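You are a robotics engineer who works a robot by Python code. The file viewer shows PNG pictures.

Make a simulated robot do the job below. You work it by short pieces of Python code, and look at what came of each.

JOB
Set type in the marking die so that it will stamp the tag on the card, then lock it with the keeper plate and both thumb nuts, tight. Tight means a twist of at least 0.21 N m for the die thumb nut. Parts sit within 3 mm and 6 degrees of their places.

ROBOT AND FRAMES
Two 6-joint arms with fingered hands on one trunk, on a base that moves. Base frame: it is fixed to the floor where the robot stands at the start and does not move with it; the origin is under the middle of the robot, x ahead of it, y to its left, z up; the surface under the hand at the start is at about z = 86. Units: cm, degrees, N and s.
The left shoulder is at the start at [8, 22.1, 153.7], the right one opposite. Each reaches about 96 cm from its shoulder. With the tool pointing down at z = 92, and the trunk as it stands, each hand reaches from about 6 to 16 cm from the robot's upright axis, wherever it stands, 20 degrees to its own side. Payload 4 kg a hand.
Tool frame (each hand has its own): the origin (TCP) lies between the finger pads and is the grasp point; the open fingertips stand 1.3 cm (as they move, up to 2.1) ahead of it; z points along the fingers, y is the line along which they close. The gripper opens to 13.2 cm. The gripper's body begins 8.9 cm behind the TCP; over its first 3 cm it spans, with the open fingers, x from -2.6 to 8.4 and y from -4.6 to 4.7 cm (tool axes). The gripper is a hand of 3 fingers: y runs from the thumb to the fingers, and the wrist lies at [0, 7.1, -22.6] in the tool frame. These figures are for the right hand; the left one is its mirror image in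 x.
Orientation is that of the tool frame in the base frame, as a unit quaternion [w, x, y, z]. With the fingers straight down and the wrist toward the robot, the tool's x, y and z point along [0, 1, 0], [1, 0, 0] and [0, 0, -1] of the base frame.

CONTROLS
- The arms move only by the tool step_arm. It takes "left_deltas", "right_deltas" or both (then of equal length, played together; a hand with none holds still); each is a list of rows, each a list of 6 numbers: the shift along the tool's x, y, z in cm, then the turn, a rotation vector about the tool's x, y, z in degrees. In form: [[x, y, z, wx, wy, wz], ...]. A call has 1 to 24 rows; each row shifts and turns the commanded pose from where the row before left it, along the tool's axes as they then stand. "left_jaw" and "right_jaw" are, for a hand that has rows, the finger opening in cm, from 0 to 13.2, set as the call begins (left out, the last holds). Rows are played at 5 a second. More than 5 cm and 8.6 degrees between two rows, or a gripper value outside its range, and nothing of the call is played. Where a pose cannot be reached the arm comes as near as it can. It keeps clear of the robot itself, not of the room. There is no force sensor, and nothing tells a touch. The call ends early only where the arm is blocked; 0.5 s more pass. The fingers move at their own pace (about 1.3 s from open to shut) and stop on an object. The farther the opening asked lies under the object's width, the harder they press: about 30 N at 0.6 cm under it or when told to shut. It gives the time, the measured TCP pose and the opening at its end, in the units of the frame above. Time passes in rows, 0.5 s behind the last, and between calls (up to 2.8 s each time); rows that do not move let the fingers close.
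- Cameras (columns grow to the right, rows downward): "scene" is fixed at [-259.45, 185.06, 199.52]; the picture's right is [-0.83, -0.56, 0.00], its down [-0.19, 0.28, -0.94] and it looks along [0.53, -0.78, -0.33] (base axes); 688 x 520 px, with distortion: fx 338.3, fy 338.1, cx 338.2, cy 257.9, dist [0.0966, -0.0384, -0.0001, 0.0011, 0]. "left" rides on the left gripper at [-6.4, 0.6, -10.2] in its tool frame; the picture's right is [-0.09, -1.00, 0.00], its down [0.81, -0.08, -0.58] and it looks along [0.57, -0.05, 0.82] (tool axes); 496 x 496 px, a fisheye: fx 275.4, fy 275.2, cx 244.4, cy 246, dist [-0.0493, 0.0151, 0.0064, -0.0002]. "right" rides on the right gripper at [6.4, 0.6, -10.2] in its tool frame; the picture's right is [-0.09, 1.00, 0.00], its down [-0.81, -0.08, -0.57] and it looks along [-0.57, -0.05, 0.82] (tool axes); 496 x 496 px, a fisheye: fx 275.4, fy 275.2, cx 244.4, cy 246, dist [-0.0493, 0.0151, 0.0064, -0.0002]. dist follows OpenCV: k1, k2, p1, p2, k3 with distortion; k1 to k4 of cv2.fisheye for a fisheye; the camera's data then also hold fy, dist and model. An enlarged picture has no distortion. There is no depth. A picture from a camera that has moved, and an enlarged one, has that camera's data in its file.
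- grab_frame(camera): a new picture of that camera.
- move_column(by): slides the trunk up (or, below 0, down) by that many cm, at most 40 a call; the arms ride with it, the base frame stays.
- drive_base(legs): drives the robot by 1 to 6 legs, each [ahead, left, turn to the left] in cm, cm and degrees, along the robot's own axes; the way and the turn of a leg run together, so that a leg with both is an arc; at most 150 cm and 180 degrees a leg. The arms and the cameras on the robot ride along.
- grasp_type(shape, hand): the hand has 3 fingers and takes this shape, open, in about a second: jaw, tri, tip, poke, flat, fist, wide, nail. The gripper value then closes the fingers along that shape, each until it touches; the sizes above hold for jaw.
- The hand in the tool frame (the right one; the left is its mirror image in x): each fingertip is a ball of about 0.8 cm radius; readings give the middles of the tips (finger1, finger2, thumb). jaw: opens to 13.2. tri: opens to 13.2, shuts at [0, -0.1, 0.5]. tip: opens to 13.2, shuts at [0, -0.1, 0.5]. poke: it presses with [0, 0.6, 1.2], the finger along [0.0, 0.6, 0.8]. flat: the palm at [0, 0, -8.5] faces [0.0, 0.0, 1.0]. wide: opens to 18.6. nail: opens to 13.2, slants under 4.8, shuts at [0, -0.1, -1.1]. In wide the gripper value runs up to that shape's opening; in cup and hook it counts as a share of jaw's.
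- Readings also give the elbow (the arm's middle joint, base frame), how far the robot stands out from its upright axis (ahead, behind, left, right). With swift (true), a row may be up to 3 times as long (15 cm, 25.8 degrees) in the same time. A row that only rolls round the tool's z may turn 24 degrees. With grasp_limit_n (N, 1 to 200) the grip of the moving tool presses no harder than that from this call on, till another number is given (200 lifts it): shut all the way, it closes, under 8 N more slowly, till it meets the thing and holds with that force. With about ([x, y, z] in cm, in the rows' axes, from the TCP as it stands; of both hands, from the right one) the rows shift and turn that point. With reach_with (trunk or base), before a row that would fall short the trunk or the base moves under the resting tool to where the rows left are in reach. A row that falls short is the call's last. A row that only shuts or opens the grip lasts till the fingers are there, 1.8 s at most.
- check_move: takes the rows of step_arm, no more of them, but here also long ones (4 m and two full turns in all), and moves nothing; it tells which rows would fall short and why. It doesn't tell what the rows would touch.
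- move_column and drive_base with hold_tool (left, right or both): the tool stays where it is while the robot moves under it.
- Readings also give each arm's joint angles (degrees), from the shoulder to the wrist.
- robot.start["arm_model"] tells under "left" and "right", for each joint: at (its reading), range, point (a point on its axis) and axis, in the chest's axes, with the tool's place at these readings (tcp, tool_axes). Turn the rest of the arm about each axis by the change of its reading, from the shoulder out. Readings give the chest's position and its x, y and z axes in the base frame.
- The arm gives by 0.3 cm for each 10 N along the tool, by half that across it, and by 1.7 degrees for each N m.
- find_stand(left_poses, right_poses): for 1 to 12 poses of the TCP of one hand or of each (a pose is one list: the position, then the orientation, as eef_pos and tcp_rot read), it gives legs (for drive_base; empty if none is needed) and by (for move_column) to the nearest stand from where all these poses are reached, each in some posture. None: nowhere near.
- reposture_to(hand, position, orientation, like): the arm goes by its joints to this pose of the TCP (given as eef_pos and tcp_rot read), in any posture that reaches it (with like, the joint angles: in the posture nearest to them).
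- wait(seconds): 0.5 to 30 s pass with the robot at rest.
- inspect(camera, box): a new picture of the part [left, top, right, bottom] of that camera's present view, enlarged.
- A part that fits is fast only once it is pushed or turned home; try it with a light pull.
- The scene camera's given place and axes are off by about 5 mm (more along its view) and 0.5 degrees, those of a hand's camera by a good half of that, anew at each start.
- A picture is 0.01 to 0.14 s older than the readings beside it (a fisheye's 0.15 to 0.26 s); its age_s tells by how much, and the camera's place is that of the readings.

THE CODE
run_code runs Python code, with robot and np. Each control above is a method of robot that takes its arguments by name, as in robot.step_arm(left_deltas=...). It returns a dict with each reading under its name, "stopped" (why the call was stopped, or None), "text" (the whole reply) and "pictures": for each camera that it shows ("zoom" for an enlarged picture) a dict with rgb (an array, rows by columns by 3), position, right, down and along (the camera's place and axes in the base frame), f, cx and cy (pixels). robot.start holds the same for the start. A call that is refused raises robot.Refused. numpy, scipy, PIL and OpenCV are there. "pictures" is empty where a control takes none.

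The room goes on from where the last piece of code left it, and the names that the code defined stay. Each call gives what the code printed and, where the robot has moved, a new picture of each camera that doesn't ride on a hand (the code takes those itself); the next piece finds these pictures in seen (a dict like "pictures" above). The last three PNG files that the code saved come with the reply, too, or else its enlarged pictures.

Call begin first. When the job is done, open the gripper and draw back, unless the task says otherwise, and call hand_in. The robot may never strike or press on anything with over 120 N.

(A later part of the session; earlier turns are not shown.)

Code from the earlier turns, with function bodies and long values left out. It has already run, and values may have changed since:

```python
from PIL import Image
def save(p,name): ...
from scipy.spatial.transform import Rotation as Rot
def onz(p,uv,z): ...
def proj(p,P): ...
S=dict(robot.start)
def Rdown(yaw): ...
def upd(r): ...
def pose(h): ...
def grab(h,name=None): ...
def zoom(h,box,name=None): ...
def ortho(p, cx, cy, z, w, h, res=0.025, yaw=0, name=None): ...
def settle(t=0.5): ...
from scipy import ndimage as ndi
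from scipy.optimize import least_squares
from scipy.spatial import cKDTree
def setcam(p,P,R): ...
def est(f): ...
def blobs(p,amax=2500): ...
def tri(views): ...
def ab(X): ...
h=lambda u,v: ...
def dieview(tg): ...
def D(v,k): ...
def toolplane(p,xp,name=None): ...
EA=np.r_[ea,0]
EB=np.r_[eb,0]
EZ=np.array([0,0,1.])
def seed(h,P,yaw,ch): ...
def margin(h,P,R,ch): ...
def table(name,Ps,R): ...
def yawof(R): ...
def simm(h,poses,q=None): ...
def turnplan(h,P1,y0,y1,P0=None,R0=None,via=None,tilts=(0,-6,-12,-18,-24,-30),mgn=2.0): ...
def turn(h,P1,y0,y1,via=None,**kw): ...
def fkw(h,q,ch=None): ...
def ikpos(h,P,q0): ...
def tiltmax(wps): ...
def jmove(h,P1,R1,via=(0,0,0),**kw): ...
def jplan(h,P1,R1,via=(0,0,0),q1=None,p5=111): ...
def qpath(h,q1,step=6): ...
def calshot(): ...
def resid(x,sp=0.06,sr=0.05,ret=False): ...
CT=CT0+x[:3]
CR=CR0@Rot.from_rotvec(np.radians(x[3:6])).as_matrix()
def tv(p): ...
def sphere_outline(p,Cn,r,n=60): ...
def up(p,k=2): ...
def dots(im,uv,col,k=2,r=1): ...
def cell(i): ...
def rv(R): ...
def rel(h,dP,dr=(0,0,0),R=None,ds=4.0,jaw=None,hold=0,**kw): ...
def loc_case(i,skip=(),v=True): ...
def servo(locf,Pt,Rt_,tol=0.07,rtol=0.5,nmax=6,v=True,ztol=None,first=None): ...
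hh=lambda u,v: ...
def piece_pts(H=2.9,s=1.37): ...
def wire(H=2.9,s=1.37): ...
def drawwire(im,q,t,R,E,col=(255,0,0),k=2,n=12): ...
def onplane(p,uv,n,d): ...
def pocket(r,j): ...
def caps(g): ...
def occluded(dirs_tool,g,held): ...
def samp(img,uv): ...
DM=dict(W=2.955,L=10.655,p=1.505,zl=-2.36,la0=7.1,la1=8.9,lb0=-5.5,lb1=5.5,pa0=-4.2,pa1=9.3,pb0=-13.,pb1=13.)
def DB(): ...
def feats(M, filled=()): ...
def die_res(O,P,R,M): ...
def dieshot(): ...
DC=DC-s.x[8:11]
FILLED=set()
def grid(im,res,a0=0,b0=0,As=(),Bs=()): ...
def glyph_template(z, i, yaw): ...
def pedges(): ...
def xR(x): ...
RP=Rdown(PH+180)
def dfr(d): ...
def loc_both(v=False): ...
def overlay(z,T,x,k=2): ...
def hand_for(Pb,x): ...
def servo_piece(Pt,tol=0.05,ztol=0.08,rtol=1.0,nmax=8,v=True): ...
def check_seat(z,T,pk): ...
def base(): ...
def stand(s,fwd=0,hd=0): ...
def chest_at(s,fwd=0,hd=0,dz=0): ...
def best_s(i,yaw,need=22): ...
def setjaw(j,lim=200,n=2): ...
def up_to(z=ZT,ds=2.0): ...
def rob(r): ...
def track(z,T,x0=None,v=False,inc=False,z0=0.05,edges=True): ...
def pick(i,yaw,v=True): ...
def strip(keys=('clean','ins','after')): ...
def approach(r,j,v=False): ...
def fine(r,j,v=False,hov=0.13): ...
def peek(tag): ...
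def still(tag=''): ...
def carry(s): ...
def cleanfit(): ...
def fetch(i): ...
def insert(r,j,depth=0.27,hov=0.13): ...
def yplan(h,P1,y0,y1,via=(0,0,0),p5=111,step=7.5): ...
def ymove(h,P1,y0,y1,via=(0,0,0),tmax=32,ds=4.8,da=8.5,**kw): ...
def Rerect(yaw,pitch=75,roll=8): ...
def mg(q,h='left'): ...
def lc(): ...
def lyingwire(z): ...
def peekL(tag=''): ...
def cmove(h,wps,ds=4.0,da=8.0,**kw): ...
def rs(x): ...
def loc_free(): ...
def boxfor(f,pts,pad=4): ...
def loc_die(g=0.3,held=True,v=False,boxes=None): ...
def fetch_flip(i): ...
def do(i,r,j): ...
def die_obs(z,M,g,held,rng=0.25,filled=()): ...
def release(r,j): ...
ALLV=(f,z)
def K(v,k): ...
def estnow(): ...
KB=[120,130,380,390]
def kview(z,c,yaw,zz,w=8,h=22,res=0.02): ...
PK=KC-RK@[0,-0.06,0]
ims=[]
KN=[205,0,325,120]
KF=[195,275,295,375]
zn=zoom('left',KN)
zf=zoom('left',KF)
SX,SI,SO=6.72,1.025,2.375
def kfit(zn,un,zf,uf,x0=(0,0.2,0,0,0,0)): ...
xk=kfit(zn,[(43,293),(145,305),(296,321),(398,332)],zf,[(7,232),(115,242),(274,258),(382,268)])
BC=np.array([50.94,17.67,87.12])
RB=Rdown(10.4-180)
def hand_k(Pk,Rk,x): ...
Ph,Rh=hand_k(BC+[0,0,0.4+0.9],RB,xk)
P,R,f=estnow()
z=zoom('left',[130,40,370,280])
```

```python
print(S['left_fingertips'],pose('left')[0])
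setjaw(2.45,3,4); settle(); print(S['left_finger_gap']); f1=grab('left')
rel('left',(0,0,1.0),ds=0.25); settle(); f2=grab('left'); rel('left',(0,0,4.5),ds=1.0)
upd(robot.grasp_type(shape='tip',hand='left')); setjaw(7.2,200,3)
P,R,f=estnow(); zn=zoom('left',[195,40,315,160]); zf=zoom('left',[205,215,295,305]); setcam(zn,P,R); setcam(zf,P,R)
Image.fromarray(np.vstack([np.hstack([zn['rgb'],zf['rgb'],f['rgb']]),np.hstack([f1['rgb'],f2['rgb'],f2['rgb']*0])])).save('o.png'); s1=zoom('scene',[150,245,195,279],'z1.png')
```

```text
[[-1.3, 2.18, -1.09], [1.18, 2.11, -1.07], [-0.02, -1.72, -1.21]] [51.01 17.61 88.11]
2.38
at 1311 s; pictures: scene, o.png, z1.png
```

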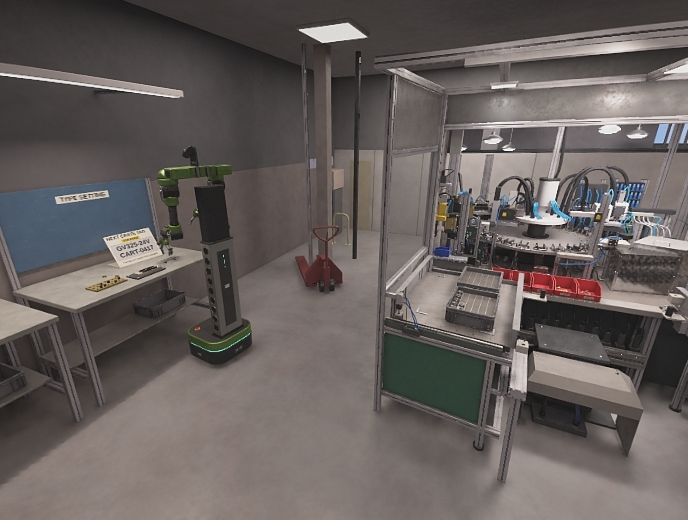

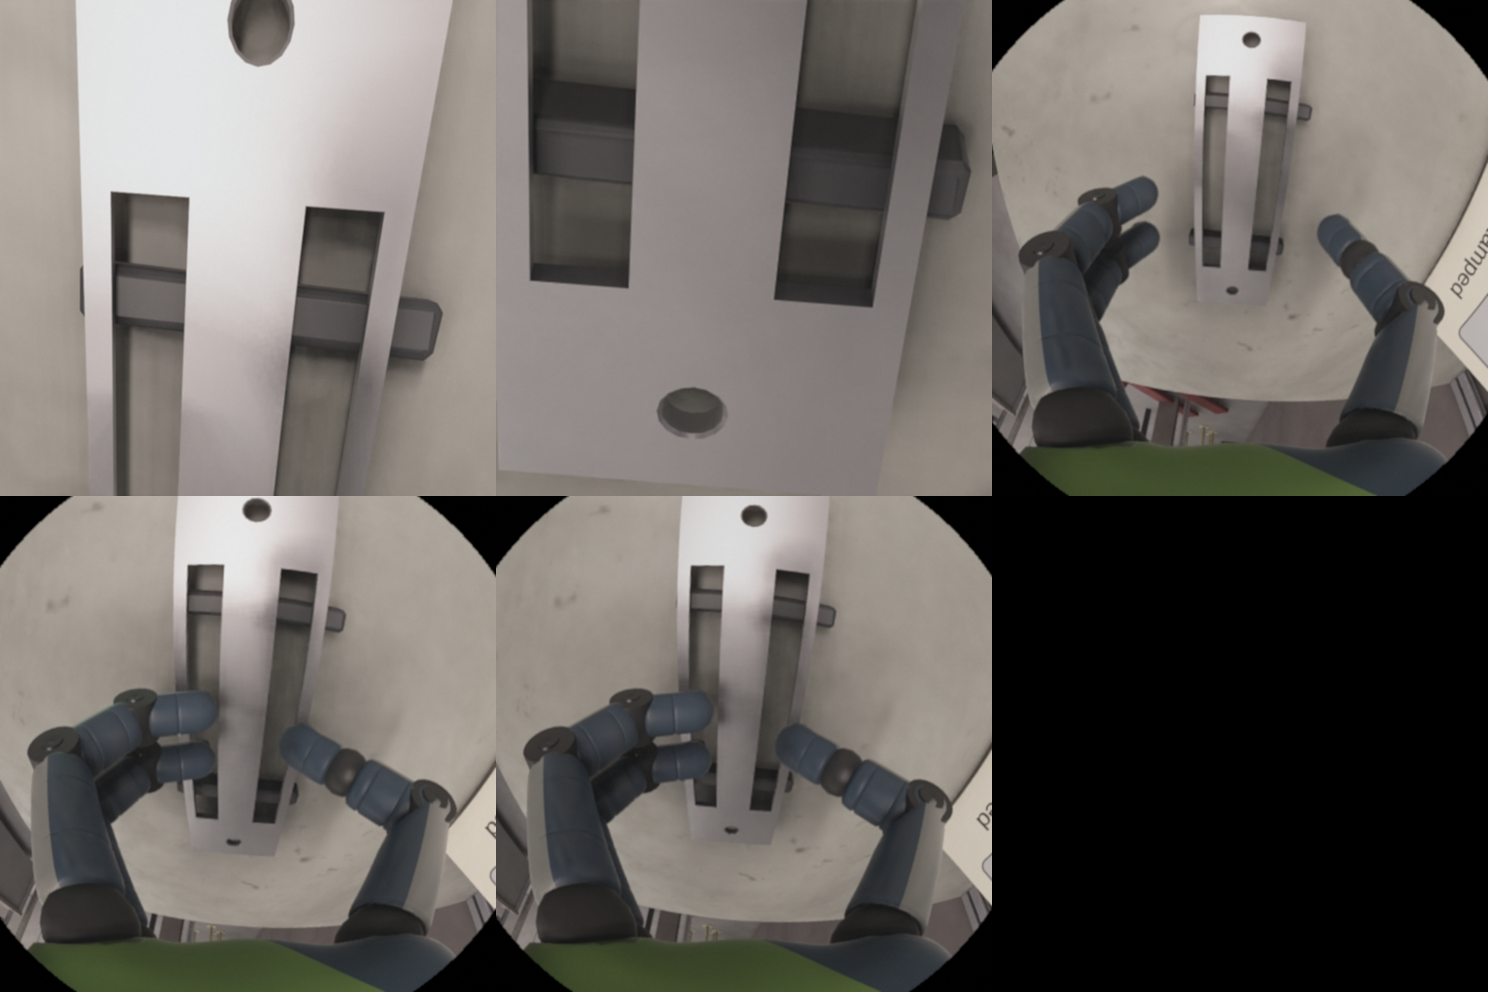

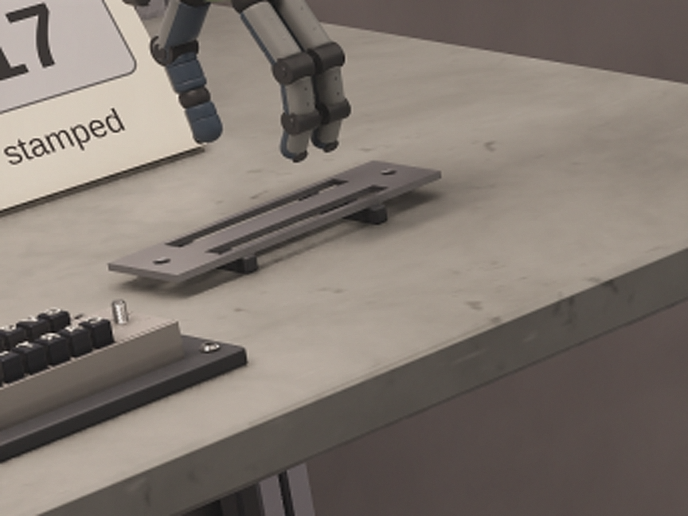

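```python
xk=kfit(zn,[(111,191),(190,198),(306,206),(384,212)],zf,[(34,280),(133,288),(278,299),(377,307)],(0,0,6,0,0,0))
Kp=P+R@xk[:3]; Rk=R@xR(xk); print(Kp,yawof(Rk),Rk[:,2])
RK=Rdown(yawof(Rk)); PK=Kp-RK@[0,-0.03,0.17]
rel('left',PK+[0,0,1.5]-P,rv(RK@R.T),R,ds=1.5); P,R,f=estnow(); print(P-PK)
rel('left',PK-P,R=R,ds=0.5); P,R,f=estnow(); print(P-PK)
KN=[190,0,320,130]; KF=[180,265,300,385]
zn=zoom('left',KN); zf=zoom('left',KF); Image.fromarray(np.hstack([zn['rgb'],zf['rgb'],f['rgb']])).save('o.png')
```

```text
keeper [ 0.38 -0.16  5.77  2.49  0.57 -1.54] [ 0.5  0.4 -1.1 -0.8  0.4  0.1 -0.1 -0.   1.1  0.2 -1.1 -0.2  1.   0.3 -1.1 -0.1]
[50.76 17.38 87.86] -167.8608396130964 [-0.  0. -1.]
[-0.02  0.11  1.61]
[ 0.18 -0.3  -0.17]
at 1315 s; pictures: scene, o.png
```

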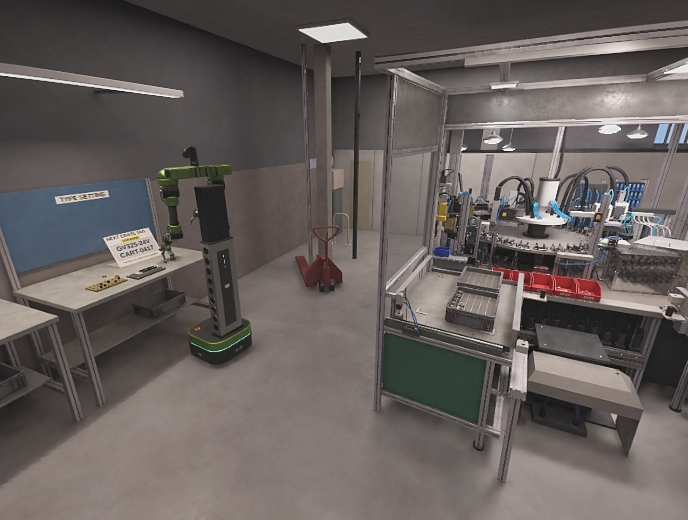

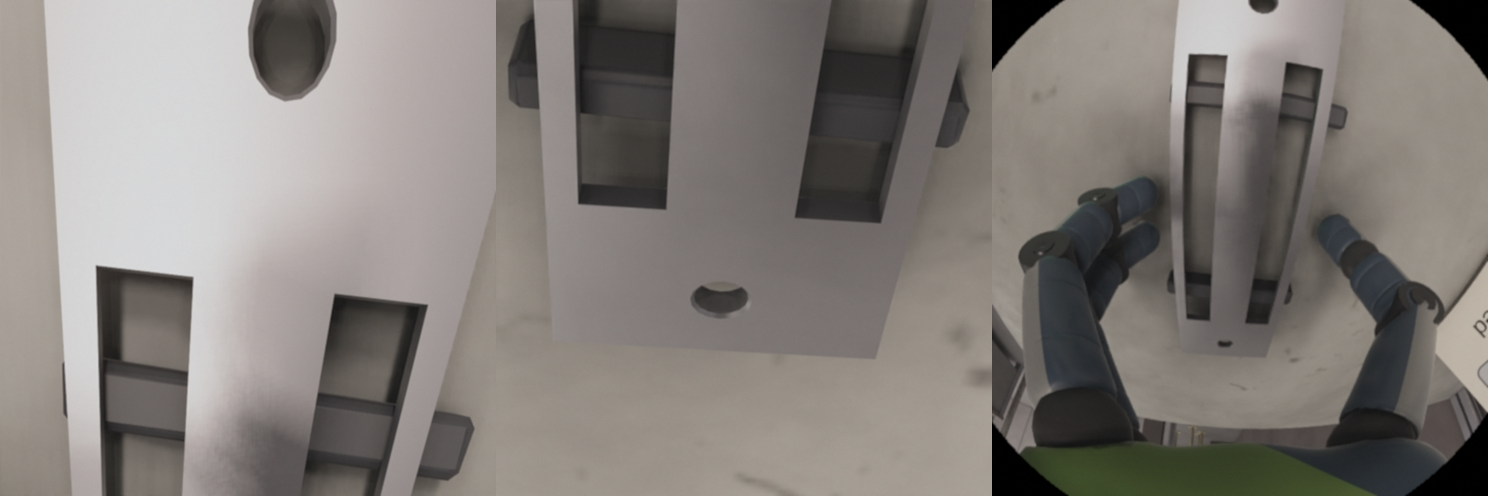

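```python
xk=kfit(zn,[(96,265),(193,278),(335,294),(428,306)],zf,[(82,204),(170,210),(299,217),(385,223)])
rel('left',R@(xk[:3]-[0,-0.03,0.12]),R=R); setjaw(0,15,6); settle(); print(S['left_finger_gap'],S['left_fingertips'])
rel('left',(0,0,0.7),ds=0.25); settle(3); print(S['left_finger_gap'],S['left_fingertips'])
a=[zoom('left',KN),zoom('left',KF)]; settle(5); print(S['left_finger_gap']); zn=zoom('left',KN); zf=zoom('left',KF); f=grab('left')
print([np.abs(u['rgb'].astype(float)-v['rgb']).mean() for u,v in zip(a,(zn,zf))])
Image.fromarray(np.hstack([zn['rgb'],zf['rgb'],f['rgb']])).save('o.png'); s1=zoom('scene',[150,245,195,279],'z1.png')
```

```text
keeper [-0.3   0.04 -0.02 -0.09 -0.22  0.12] [ 0.2  0.9 -0.4 -0.7  0.7  0.3 -0.2 -0.7  0.9  0.3 -0.6 -0.4  0.3  0.6 -1.1 -0.3]
5.3 [[-1.26, 3.5, 0.5], [1.22, 3.56, 0.52], [0.03, -3.46, 0.4]]
5.3 [[-1.26, 3.5, 0.5], [1.22, 3.56, 0.52], [0.03, -3.46, 0.4]]
5.3
[np.float64(20.728417392906696), np.float64(6.829990732310094)]
at 1327 s; pictures: scene, o.png, z1.png
```

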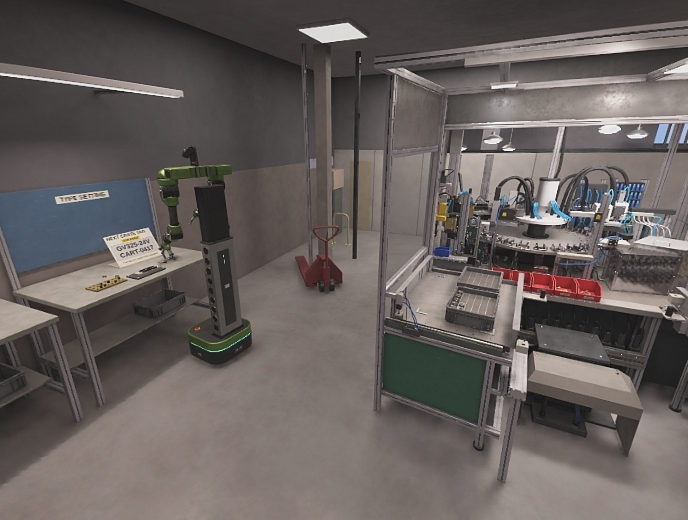

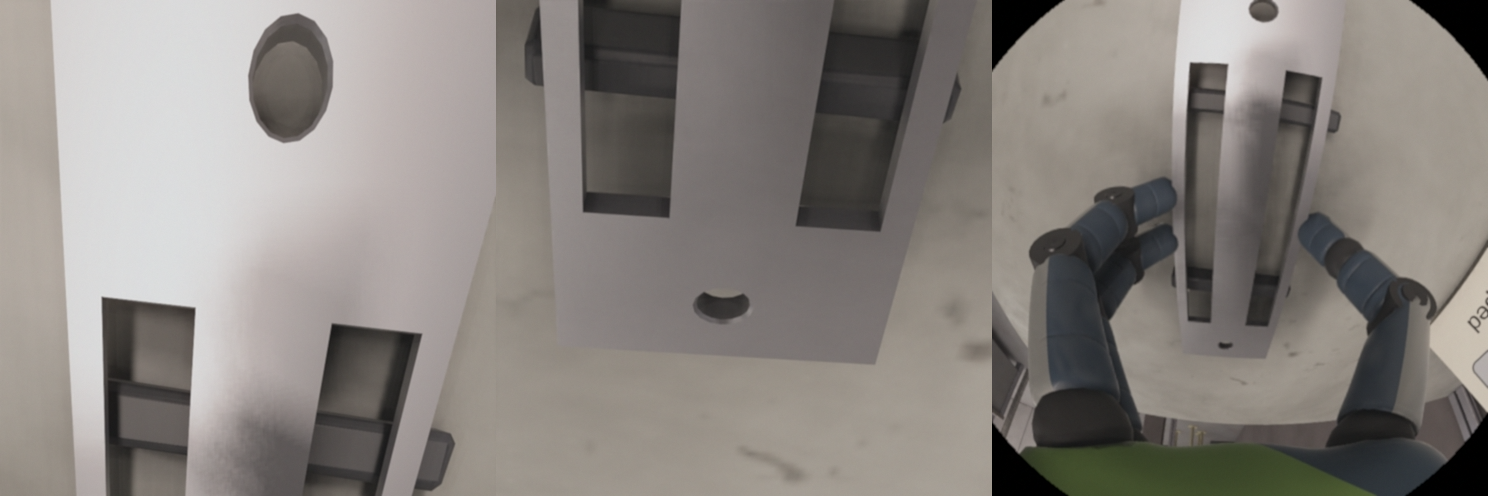

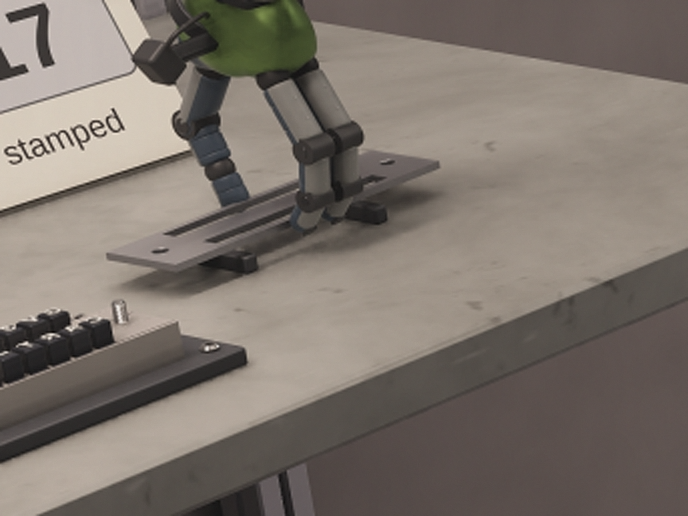

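```python
def kedges():
    E=[]
    for sx in(-1,1):
        for sy in(-1,1):
            E.append(((sx*SX,sy*(SI+0.2)),(sx*SX,sy*(SO-0.2)),(-sx,0),6))
            E.append(((sx*(SX-0.2),sy*SI),(sx*(SX-1.9),sy*SI),(0,sy),6))
            E.append(((sx*(SX-0.2),sy*SO),(sx*(SX-1.9),sy*SO),(0,-sy),6))
    Pn=np.vstack([np.array(a)+(np.array(b)-a)*np.linspace(0,1,n)[:,None] for a,b,nn,n in E]); Dn=np.vstack([[np.subtract(b,a)/np.linalg.norm(np.subtract(b,a))]*n for a,b,nn,n in E]); Nn=np.vstack([[nn]*n for a,b,nn,n in E]).astype(float)
    z0=np.zeros((len(Pn),1)); return np.c_[Pn,z0],np.c_[Dn,z0],np.c_[Nn,z0]
def ktrack(x0,zs=None,v=True):
    zs=[zoom('left',KN),zoom('left',KF)] if zs is None else zs
    EP,ED,EN=kedges(); x=np.array(x0,float); gs=[ndi.gaussian_filter(z['rgb'].astype(float).mean(2),1.0) for z in zs]; qs=[tv(z) for z in zs]
    for rng in (14,5):
        OB=[]
        for q,g,sel in zip(qs,gs,(EP[:,0]<0,EP[:,0]>0)):
            pr=lambda Q:proj(q,x[:3]+Q@xR(x).T)
            Pn=EP[sel]; a=pr(Pn); d=pr(Pn+0.01*ED[sel])-a; n=np.c_[d[:,1],-d[:,0]]; n/=np.linalg.norm(n,axis=1)[:,None]; n*=np.sign(((pr(Pn+0.01*EN[sel])-a)*n).sum(1))[:,None]
            t=np.arange(-rng-2,rng+2.1,0.5); pf=samp(g,a[:,None]+t[None,:,None]*n[:,None]); ks=[];o=[]
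            for k in range(len(a)):
                if np.isnan(pf[k]).any(): continue
                dd=np.abs(np.gradient(pf[k]))*2; c=np.nonzero((dd[1:-1]>3.0)&(dd[1:-1]>=dd[:-2])&(dd[1:-1]>=dd[2:]))[0]
                if len(c): j=c[0]+1; ks.append(k); o.append(a[k]+n[k]*(t[j]+0.25*(dd[j-1]-dd[j+1])/(dd[j-1]-2*dd[j]+dd[j+1]-1e-9)))
            OB.append((q,Pn[ks],np.array(o).reshape(-1,2),n[ks]))
        def rs(x): return np.concatenate([((proj(q,x[:3]+Q@xR(x).T)-o)*n).sum(1) for q,Q,o,n in OB])
        s=least_squares(rs,x,loss='cauchy',f_scale=1.0); x=s.x
    if v: print('  keeper',np.round(x,3),[len(o[1]) for o in OB],round(float(np.median(np.abs(s.fun))),2),S['left_finger_gap'])
    return x
xk=kfit(zn,[(102,297),(195,309),(332,323),(422,334)],zf,[(86,211),(173,218),(300,225),(385,232)])
ktrack(xk,a); xk=ktrack(xk,[zn,zf])
upd(robot.step_arm(left_deltas=[[0,0,-0.6,0,0,0],[0,0,0.6,0,0,0]]*3)); settle(5); xk=ktrack(xk)
for s in (30,36,42,48): print(s,[int(margin('left',DC+[0,0,zz],RP,chest_at(s))[0]) for zz in(0.5,4)],np.round(margin('left',DC+[0,0,1],RP,chest_at(s))[1]))
```

```text
keeper [ 0.03 -0.01  0.1   0.5  -0.11  0.09] [ 0.2  0.2 -0.4 -1.2  0.5  0.6 -0.3 -0.1  1.9  0.4 -0.3 -0.8  0.3  1.  -1.5 -0.2]
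  keeper [ 0.02 -0.    0.09  0.29 -0.16  0.1 ] [36, 36] 0.46 5.3
  keeper [ 0.02 -0.    0.09  0.29 -0.16  0.1 ] [36, 36] 0.46 5.3
  keeper [ 0.02 -0.    0.09  0.28 -0.16  0.1 ] [36, 36] 0.46 5.3
30 [31, 28] [ -18.  -18.    0.  100.  -24.  -49. -141.]
36 [42, 39] [ -29.  -13.    0.   96.  -30.  -54. -130.]
42 [50, 47] [ -37.   -7.    0.   91.  -33.  -59. -122.]
48 [53, 48] [ -43.    0.    0.   83.  -36.  -62. -116.]
at 1334 s; pictures: scene, 3637_zoom.png, 3638_zoom.png
```

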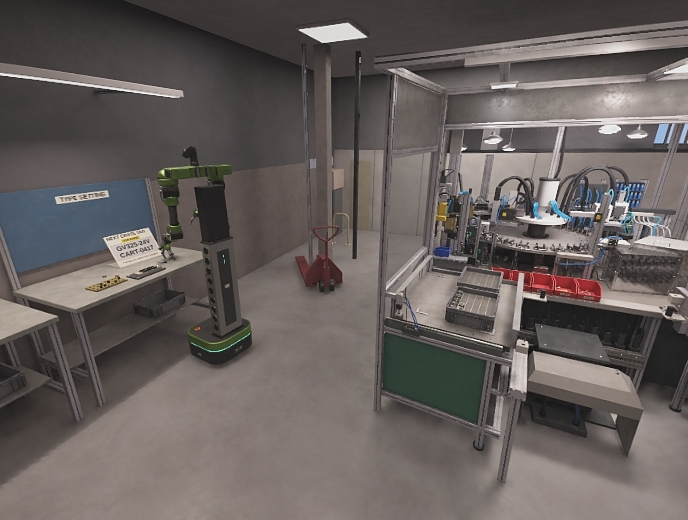

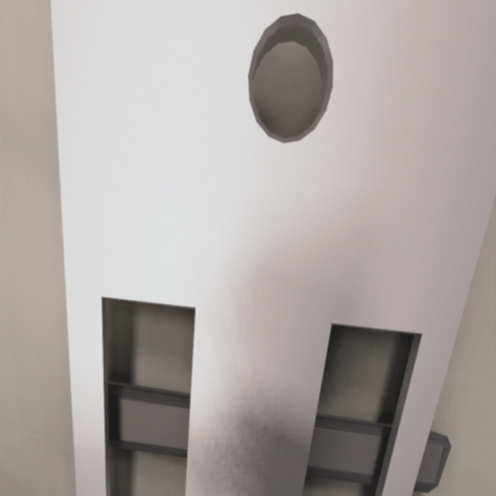

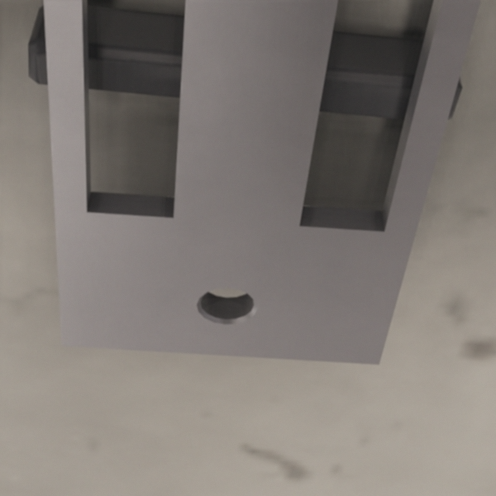

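```python
up_to(90.3,0.8); print(stand(40)); xk=ktrack(xk)
up_to(93.2,0.8)
KH=DC+[0,0,0.4]     # keeper's top centre when seated
Ph,Rh=hand_k(KH+[0,0,2.9],RP,xk); cmove('left',[(Ph,Rh)],ds=1.2,da=2); settle(); xk=ktrack(xk)
KEEP={'x':xk,'on':True}
_die_obs1=die_obs
def die_obs(z,M,g,held,rng=0.25,filled=()):
    O=_die_obs1(z,M,g,held,rng,filled)
    if len(O) and KEEP['on']:
        x=KEEP['x']; Rk=xR(x); o=Rk.T@(CT-x[:3]); d=O[:,1:]@(Rk.T@CR).T; keep=np.ones(len(O),bool)
        for zz in(0,0.4):
            X=o+d*((zz-o[2])/d[:,2])[:,None]; keep&=~((np.abs(X[:,0])<11.0)&(np.abs(X[:,1])<3.35))
        O=O[keep]
    return O
P,R,zs,f=loc_die(g=5.3,held=False,v=True)
print(dfr(P+R@xk[:3]-KH),rv(RP@(R@xR(xk)).T))
Image.fromarray(np.hstack([zs[1]['rgb'],zoom('left',KN)['rgb'],f['rgb']])).save('o.png')
```

```text
[-6.7  40.24  0.9 ]
  keeper [ 0.02 -0.    0.09  0.26 -0.18  0.08] [34, 34] 0.3 5.3
  keeper [ 0.02 -0.    0.11  0.3  -0.17  0.09] [36, 36] 0.43 5.3
  die n 16 3 e 0.001 [ 0.01  0.04  0.16 -0.01 -0.01  0.03]
[-0.15  0.04  2.91] [0.17 0.   0.19]
at 1343 s; pictures: scene, o.png
```

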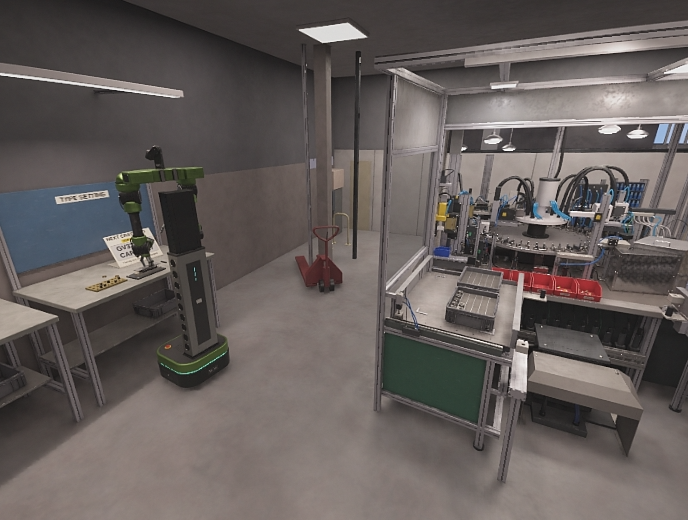

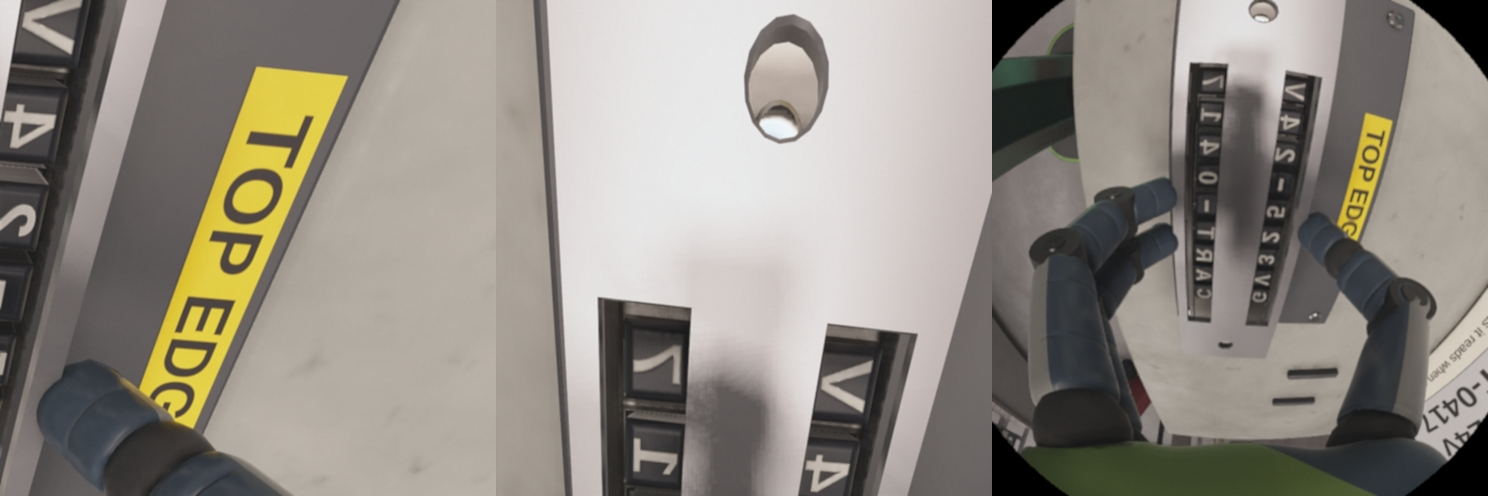

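```python
def blobs2(p,th):
    q=dict(p); g=p['rgb'].astype(float); q['rgb']=np.clip(g*145/th,0,255).astype(np.uint8); return blobs(q,amax=6000)
z=ALLV[1]; ZGD=DC[2]+1.52
X=onz(z,blobs2(z,135),ZGD); GD={}
for r in(0,1):
    for j in range(9):
        d=np.linalg.norm(X[:,:2]-pocket(r,j)[:2],axis=1)
        if d.min()<0.35: GD[(r,j)]=X[d.argmin()]
print(len(GD),[dfr(GD[k]-pocket(*k))[:2].tolist() for k in GD])
GDA=np.array(list(GD.values()))
def loc_die2(v=True,boxes=([190,40,340,190],[180,170,340,330])):
    settle(); f=grab('left'); P,R=est(f); setcam(f,P,R)
    zl=zoom('left',boxfor(f,[DC+a*EA+b*EB+DM['zl']*EZ for a in(6.5,9.5) for b in(-6,6)],0)); zs=[zoom('left',b) for b in boxes]
    O=[]
    for z in zs:
        setcam(z,P,R); g=z['rgb'].min(2); best=max((blobs2(z,th) for th in(85,100,120,145)),key=len)
        if not len(best): continue
        d,i=cKDTree(GDA[:,:2]).query(onz(z,best,ZGD)[:,:2])
        O+=[(i[k],(best[k,0]-z['cx'])/z['f'],(best[k,1]-z['cy'])/z['f']) for k in range(len(d)) if d[k]<0.35]
    O=np.array(O).reshape(-1,3); setcam(zl,P,R); OL=die_obs(zl,DM,S['left_finger_gap'],False,0.3,FILLED)
    def rs(x):
        R2=Rot.from_rotvec(np.radians(x[3:])).as_matrix()@R; c=(GDA[O[:,0].astype(int)]-(P+x[:3]+R2@CT))@(R2@CR)
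        return np.r_[rob((c[:,:2]/c[:,2:]-O[:,1:]).ravel()/0.0012),rob(die_res(OL,P+x[:3],R2,DM)/0.02) if len(OL) else [],x[:3]/0.08,x[3:]/0.07]
    s=least_squares(rs,np.zeros(6)); P2=P+s.x[:3]; R2=Rot.from_rotvec(np.radians(s.x[3:])).as_matrix()@R
    for z in zs+[f,zl]: setcam(z,P2,R2)
    if v: print('  die2',len(O),len(OL),round(float(np.median(np.abs(s.fun[:-6]))),2),np.round(s.x[:3],2))
    return P2,R2,zs,f
def kservo(hz,tol=0.06,ztol=0.1,n=6):
    for k in range(n+1):
        P,R,zs,f=loc_die2(); x=KEEP['x']; Pk=P+R@x[:3]; Rk=R@xR(x); d=KH+[0,0,hz]-Pk; dr=rv(RP@Rk.T); print('   d',dfr(d),np.round(dr,2))
        if np.abs(d[:2]).max()<tol and abs(d[2])<ztol and np.abs(dr).max()<0.35 or k==n: break
        u=d*(0.7 if np.abs(d).max()<0.25 else 1)
        if np.linalg.norm(u)<0.06: u[2]+=0.06*np.sign(d[2])
        rel('left',u,dr*0.7 if np.abs(dr).max()>=0.35 else (0,0,0),R,ds=0.4)
    return P,R,zs,f,d
KEEP['x']=xk
P,R,zs,f,d=kservo(2.2,0.1,0.2); P,R,zs,f,d=kservo(1.75)
Image.fromarray(np.hstack([zs[0]['rgb'],zs[1]['rgb'],zoom('left',KN)['rgb']])).save('o.png')
```

```text
9 [[0.0, 0.0], [-0.03, 0.07], [-0.02, 0.03], [0.01, 0.02], [0.04, -0.0], [-0.08, 0.04], [0.0, -0.02], [0.15, 0.0], [0.09, 0.05]]
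  die2 9 15 0.3 [0.07 0.06 0.08]
   d [ 0.1  -0.06 -0.63] [ 0.2  -0.03  0.27]
  die2 7 14 0.27 [-0.08 -0.06 -0.03]
   d [-0.03  0.11 -0.08] [ 0.17 -0.01  0.24]
  die2 9 14 0.24 [-0.08 -0.05 -0.08]
   d [ 0.04 -0.   -0.03] [ 0.19 -0.04  0.26]
  die2 7 14 0.28 [-0.08 -0.06 -0.09]
   d [ 0.05  0.01 -0.48] [ 0.17 -0.01  0.24]
  die2 9 14 0.21 [-0.06  0.03 -0.08]
   d [-0.11 -0.01  0.05] [ 0.22 -0.    0.26]
  die2 8 14 0.22 [-0.07 -0.05 -0.09]
   d [-0.07 -0.01  0.1 ] [0.2  0.02 0.23]
  die2 9 14 0.2 [-0.01  0.01  0.06]
   d [0.02 0.11 0.06] [ 0.2  -0.01  0.25]
  die2 9 14 0.16 [-0.03  0.06 -0.07]
   d [ 0.03 -0.08 -0.05] [ 0.22 -0.02  0.28]
  die2 9 14 0.19 [-0.05  0.01  0.03]
   d [ 0.03  0.01 -0.1 ] [ 0.23 -0.02  0.26]
  die2 9 14 0.17 [-0.02 -0.01 -0.03]
   d [-0.03 -0.04  0.04] [ 0.2  -0.01  0.25]
at 1353 s; pictures: scene, o.png
```

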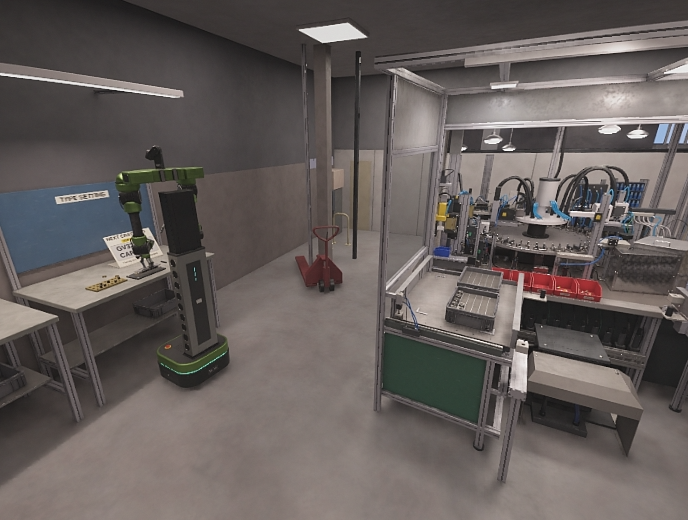

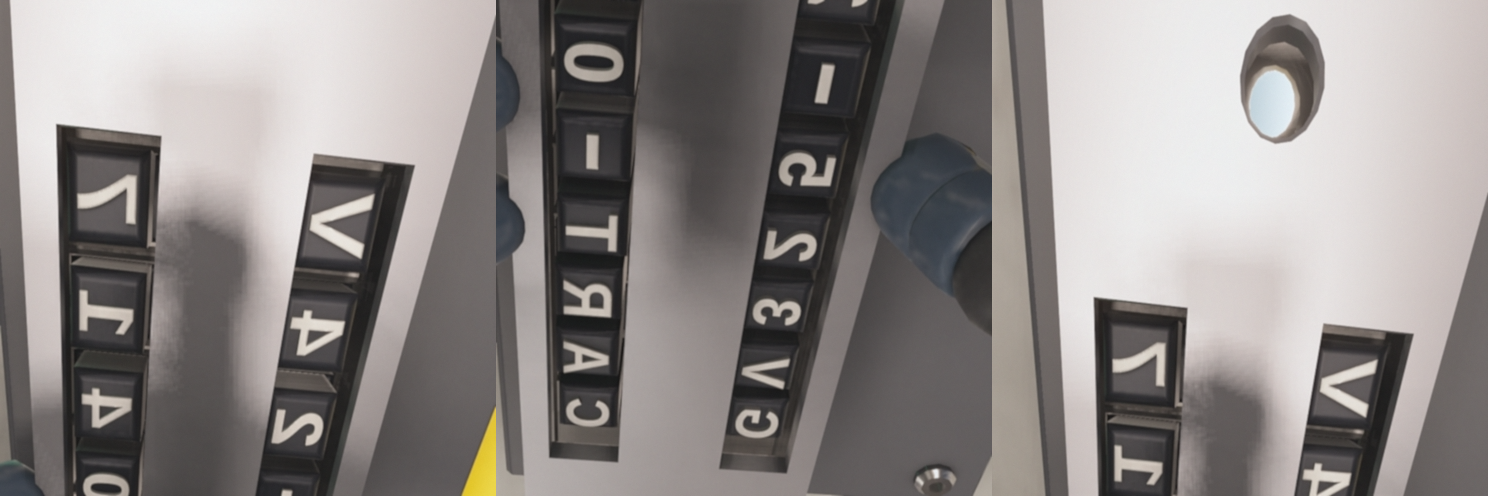

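```python
import inspect as _I
P,R,zs,f=loc_die2(); x=ktrack(KEEP['x']); Pk=P+R@x[:3]; Rk=R@xR(x); print(dfr(Pk-KH),rv(RP@Rk.T))
save(f,'a.png'); save(zs[0],'b.png'); save(zs[1],'c.png')
```

```text
die2 8 14 0.19 [-0.02 -0.01 -0.03]
  keeper [ 0.02 -0.    0.11  0.3  -0.17  0.09] [36, 36] 0.41 5.3
[0.03 0.05 1.7 ] [ 0.2  -0.01  0.25]
at 1353 s; pictures: scene, a.png, b.png, c.png
```

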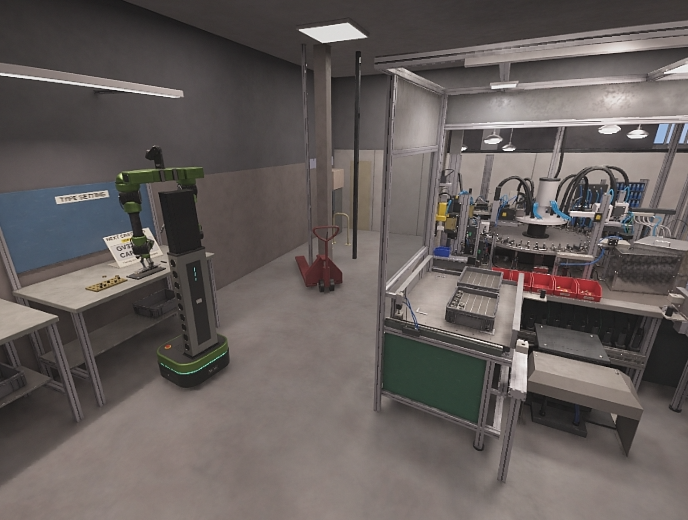

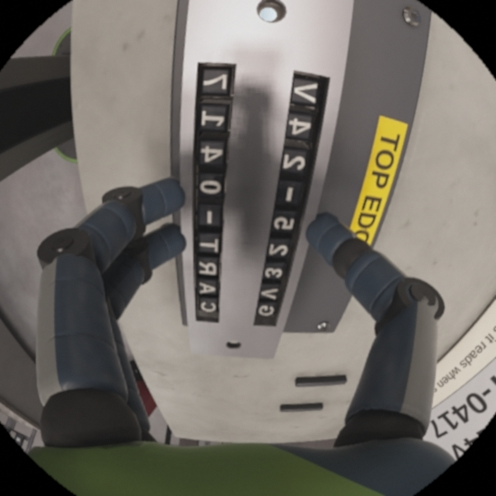

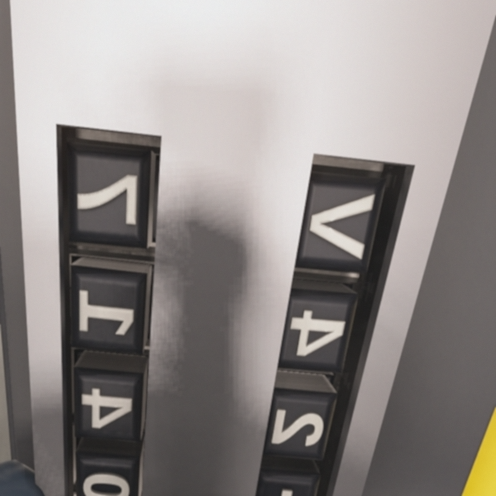

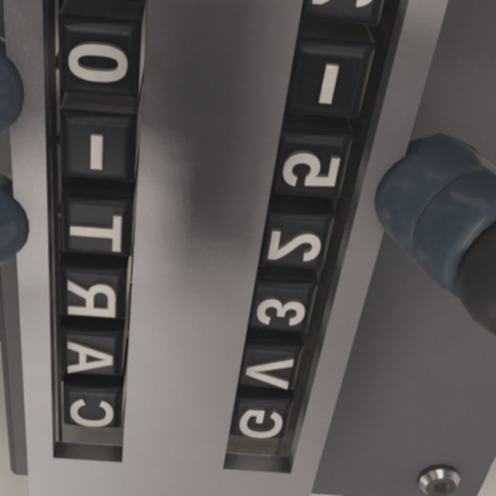

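```python
d=KH+[0,0,1.15]-Pk
rel('left',d*[0.8,0.8,1],(0,0,0),R,ds=0.6)
P,R,zs,f=loc_die2(); x=ktrack(KEEP['x']); Pk=P+R@x[:3]; Rk=R@xR(x); print(dfr(Pk-KH),rv(RP@Rk.T))
save(f,'a.png'); save(zs[0],'b.png'); save(zs[1],'c.png')
```

```text
die2 9 13 0.19 [-0.04 -0.03  0.05]
  keeper [ 0.02  0.    0.11  0.35 -0.16  0.1 ] [36, 36] 0.29 5.3
[-0.01  0.05  1.23] [0.22 0.03 0.25]
at 1354 s; pictures: scene, a.png, b.png, c.png
```

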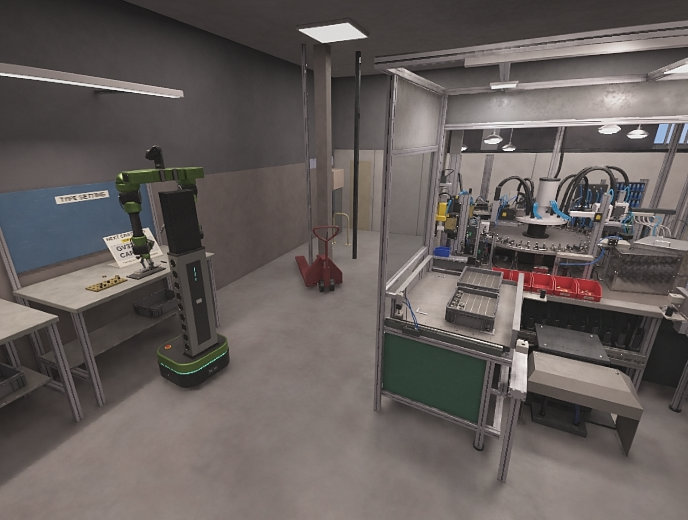

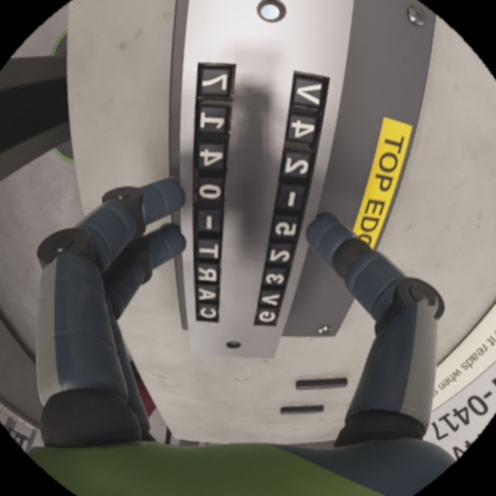

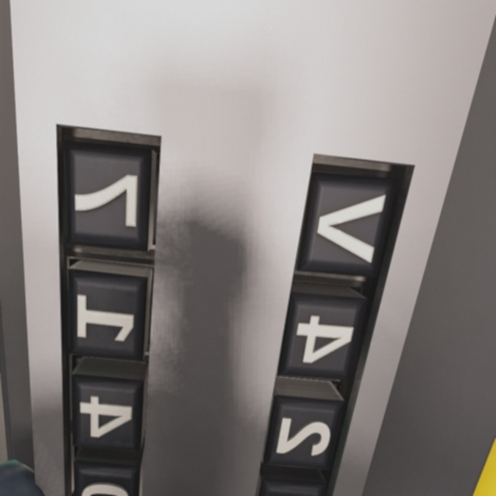

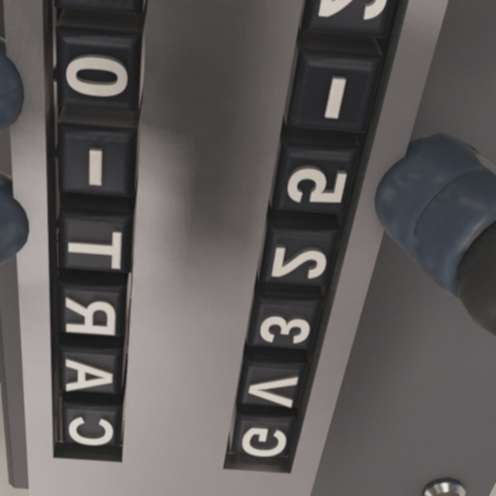

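```python
d=KH+[0,0,0.75]-Pk
rel('left',d*[0.8,0.8,1],(0,0,0),R,ds=0.3)
P,R,zs,f=loc_die2(); x=ktrack(KEEP['x']); Pk=P+R@x[:3]; Rk=R@xR(x); print(dfr(Pk-KH),rv(RP@Rk.T))
save(f,'a.png'); zoom('left',[230,0,310,60],'b.png'); zoom('left',[195,300,275,380],'c.png')
```

```text
die2 9 13 0.15 [0.01 0.03 0.07]
  keeper [ 0.02  0.    0.11  0.32 -0.24  0.1 ] [36, 36] 0.36 5.3
[-0.01 -0.09  0.83] [ 0.12 -0.01  0.27]
at 1356 s; pictures: scene, a.png, b.png, c.png
```

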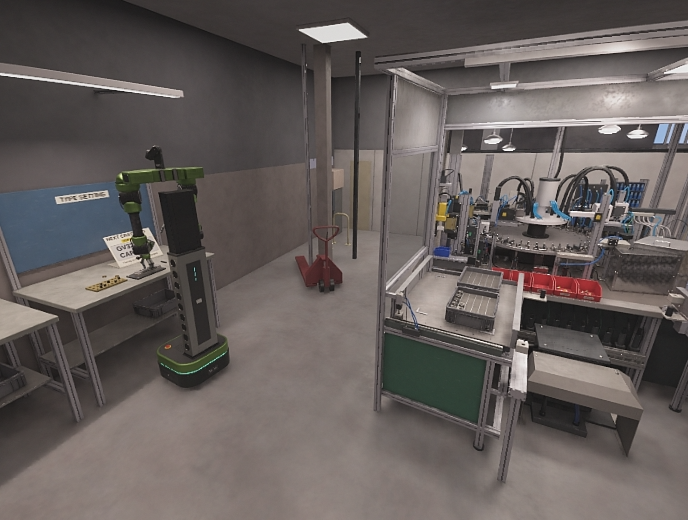

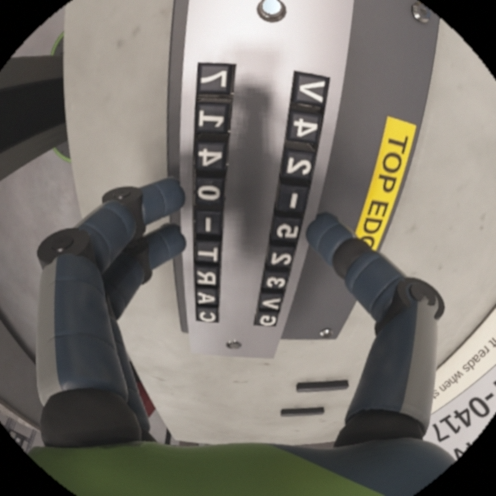

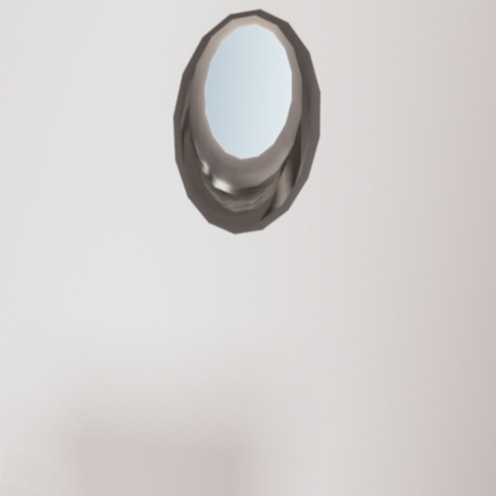

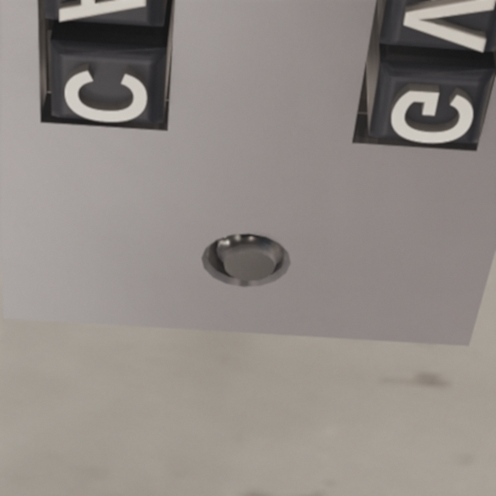

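```python
d=KH+[0,0,0.3]-Pk
rel('left',d*[0.6,0.6,1],(0,0,0),R,ds=0.3)
P,R,zs,f=loc_die2(); x=ktrack(KEEP['x']); Pk=P+R@x[:3]; Rk=R@xR(x); print(dfr(Pk-KH),rv(RP@Rk.T), S['left_finger_gap'], S['left_fingertips'])
save(f,'a.png'); zoom('left',[130,150,250,270],'b.png'); zoom('left',[195,300,275,380],'c.png')
```

```text
die2 9 13 0.15 [-0.01 -0.05  0.06]
  keeper [0.01 0.01 0.13 4.78 0.61 0.23] [33, 33] 0.55 5.3
[-0.05  0.1   0.17] [0.2  4.52 0.39] 5.3 [[-1.26, 3.5, 0.5], [1.22, 3.56, 0.52], [0.03, -3.46, 0.4]]
at 1357 s; pictures: scene, a.png, b.png, c.png
```

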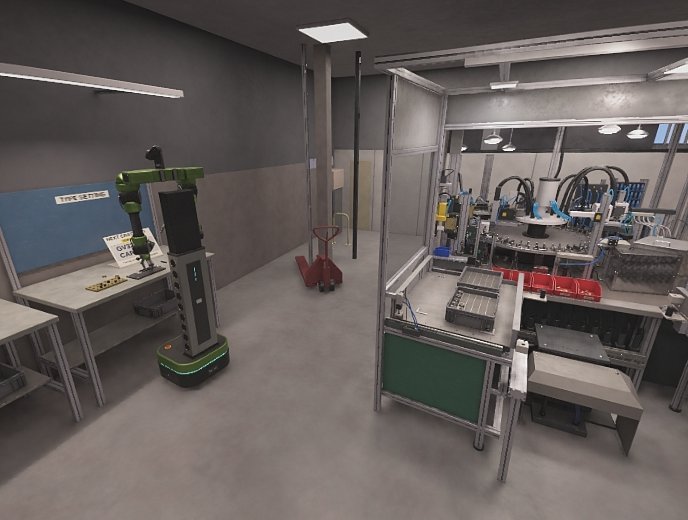

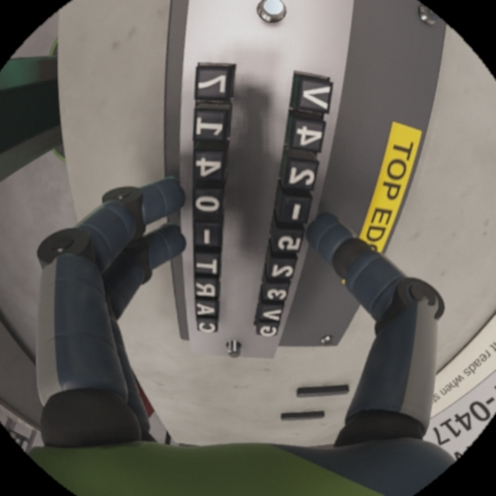

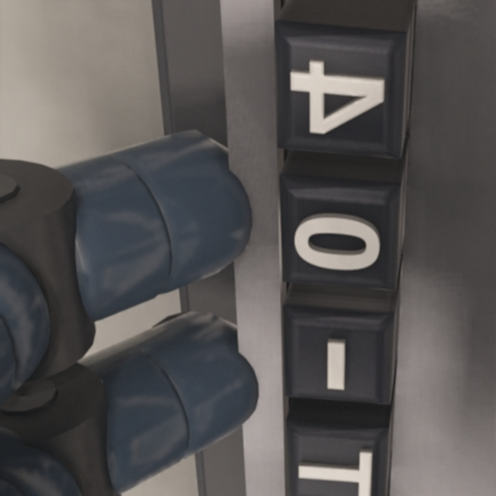

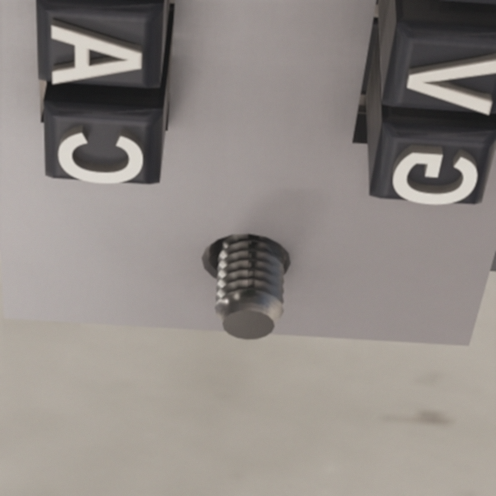

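```python
x=KEEP['x']; Pk=P+R@x[:3]; print(dfr(Pk-KH))
rel('left',(0,0,-0.12),(0,0,0),R,ds=0.3)
P,R,zs,f=loc_die2(); print(dfr(P+R@x[:3]-KH))
setjaw(6.2,15,3); print(S['left_finger_gap'])
setjaw(7.5,15,3); print(S['left_finger_gap'])
KEEP['on']=False
P,R,zs,f=loc_die2()
save(f,'a.png'); zoom('left',[130,150,250,270],'b.png'); zoom('left',[195,300,275,380],'c.png')
```

```text
[-0.04  0.09  0.19]
  die2 9 13 0.11 [-0.05 -0.09 -0.08]
[-0.04  0.01  0.13]
6.11
7.35
  die2 9 21 0.15 [-0.1  -0.02 -0.  ]
at 1361 s; pictures: scene, a.png, b.png, c.png
```

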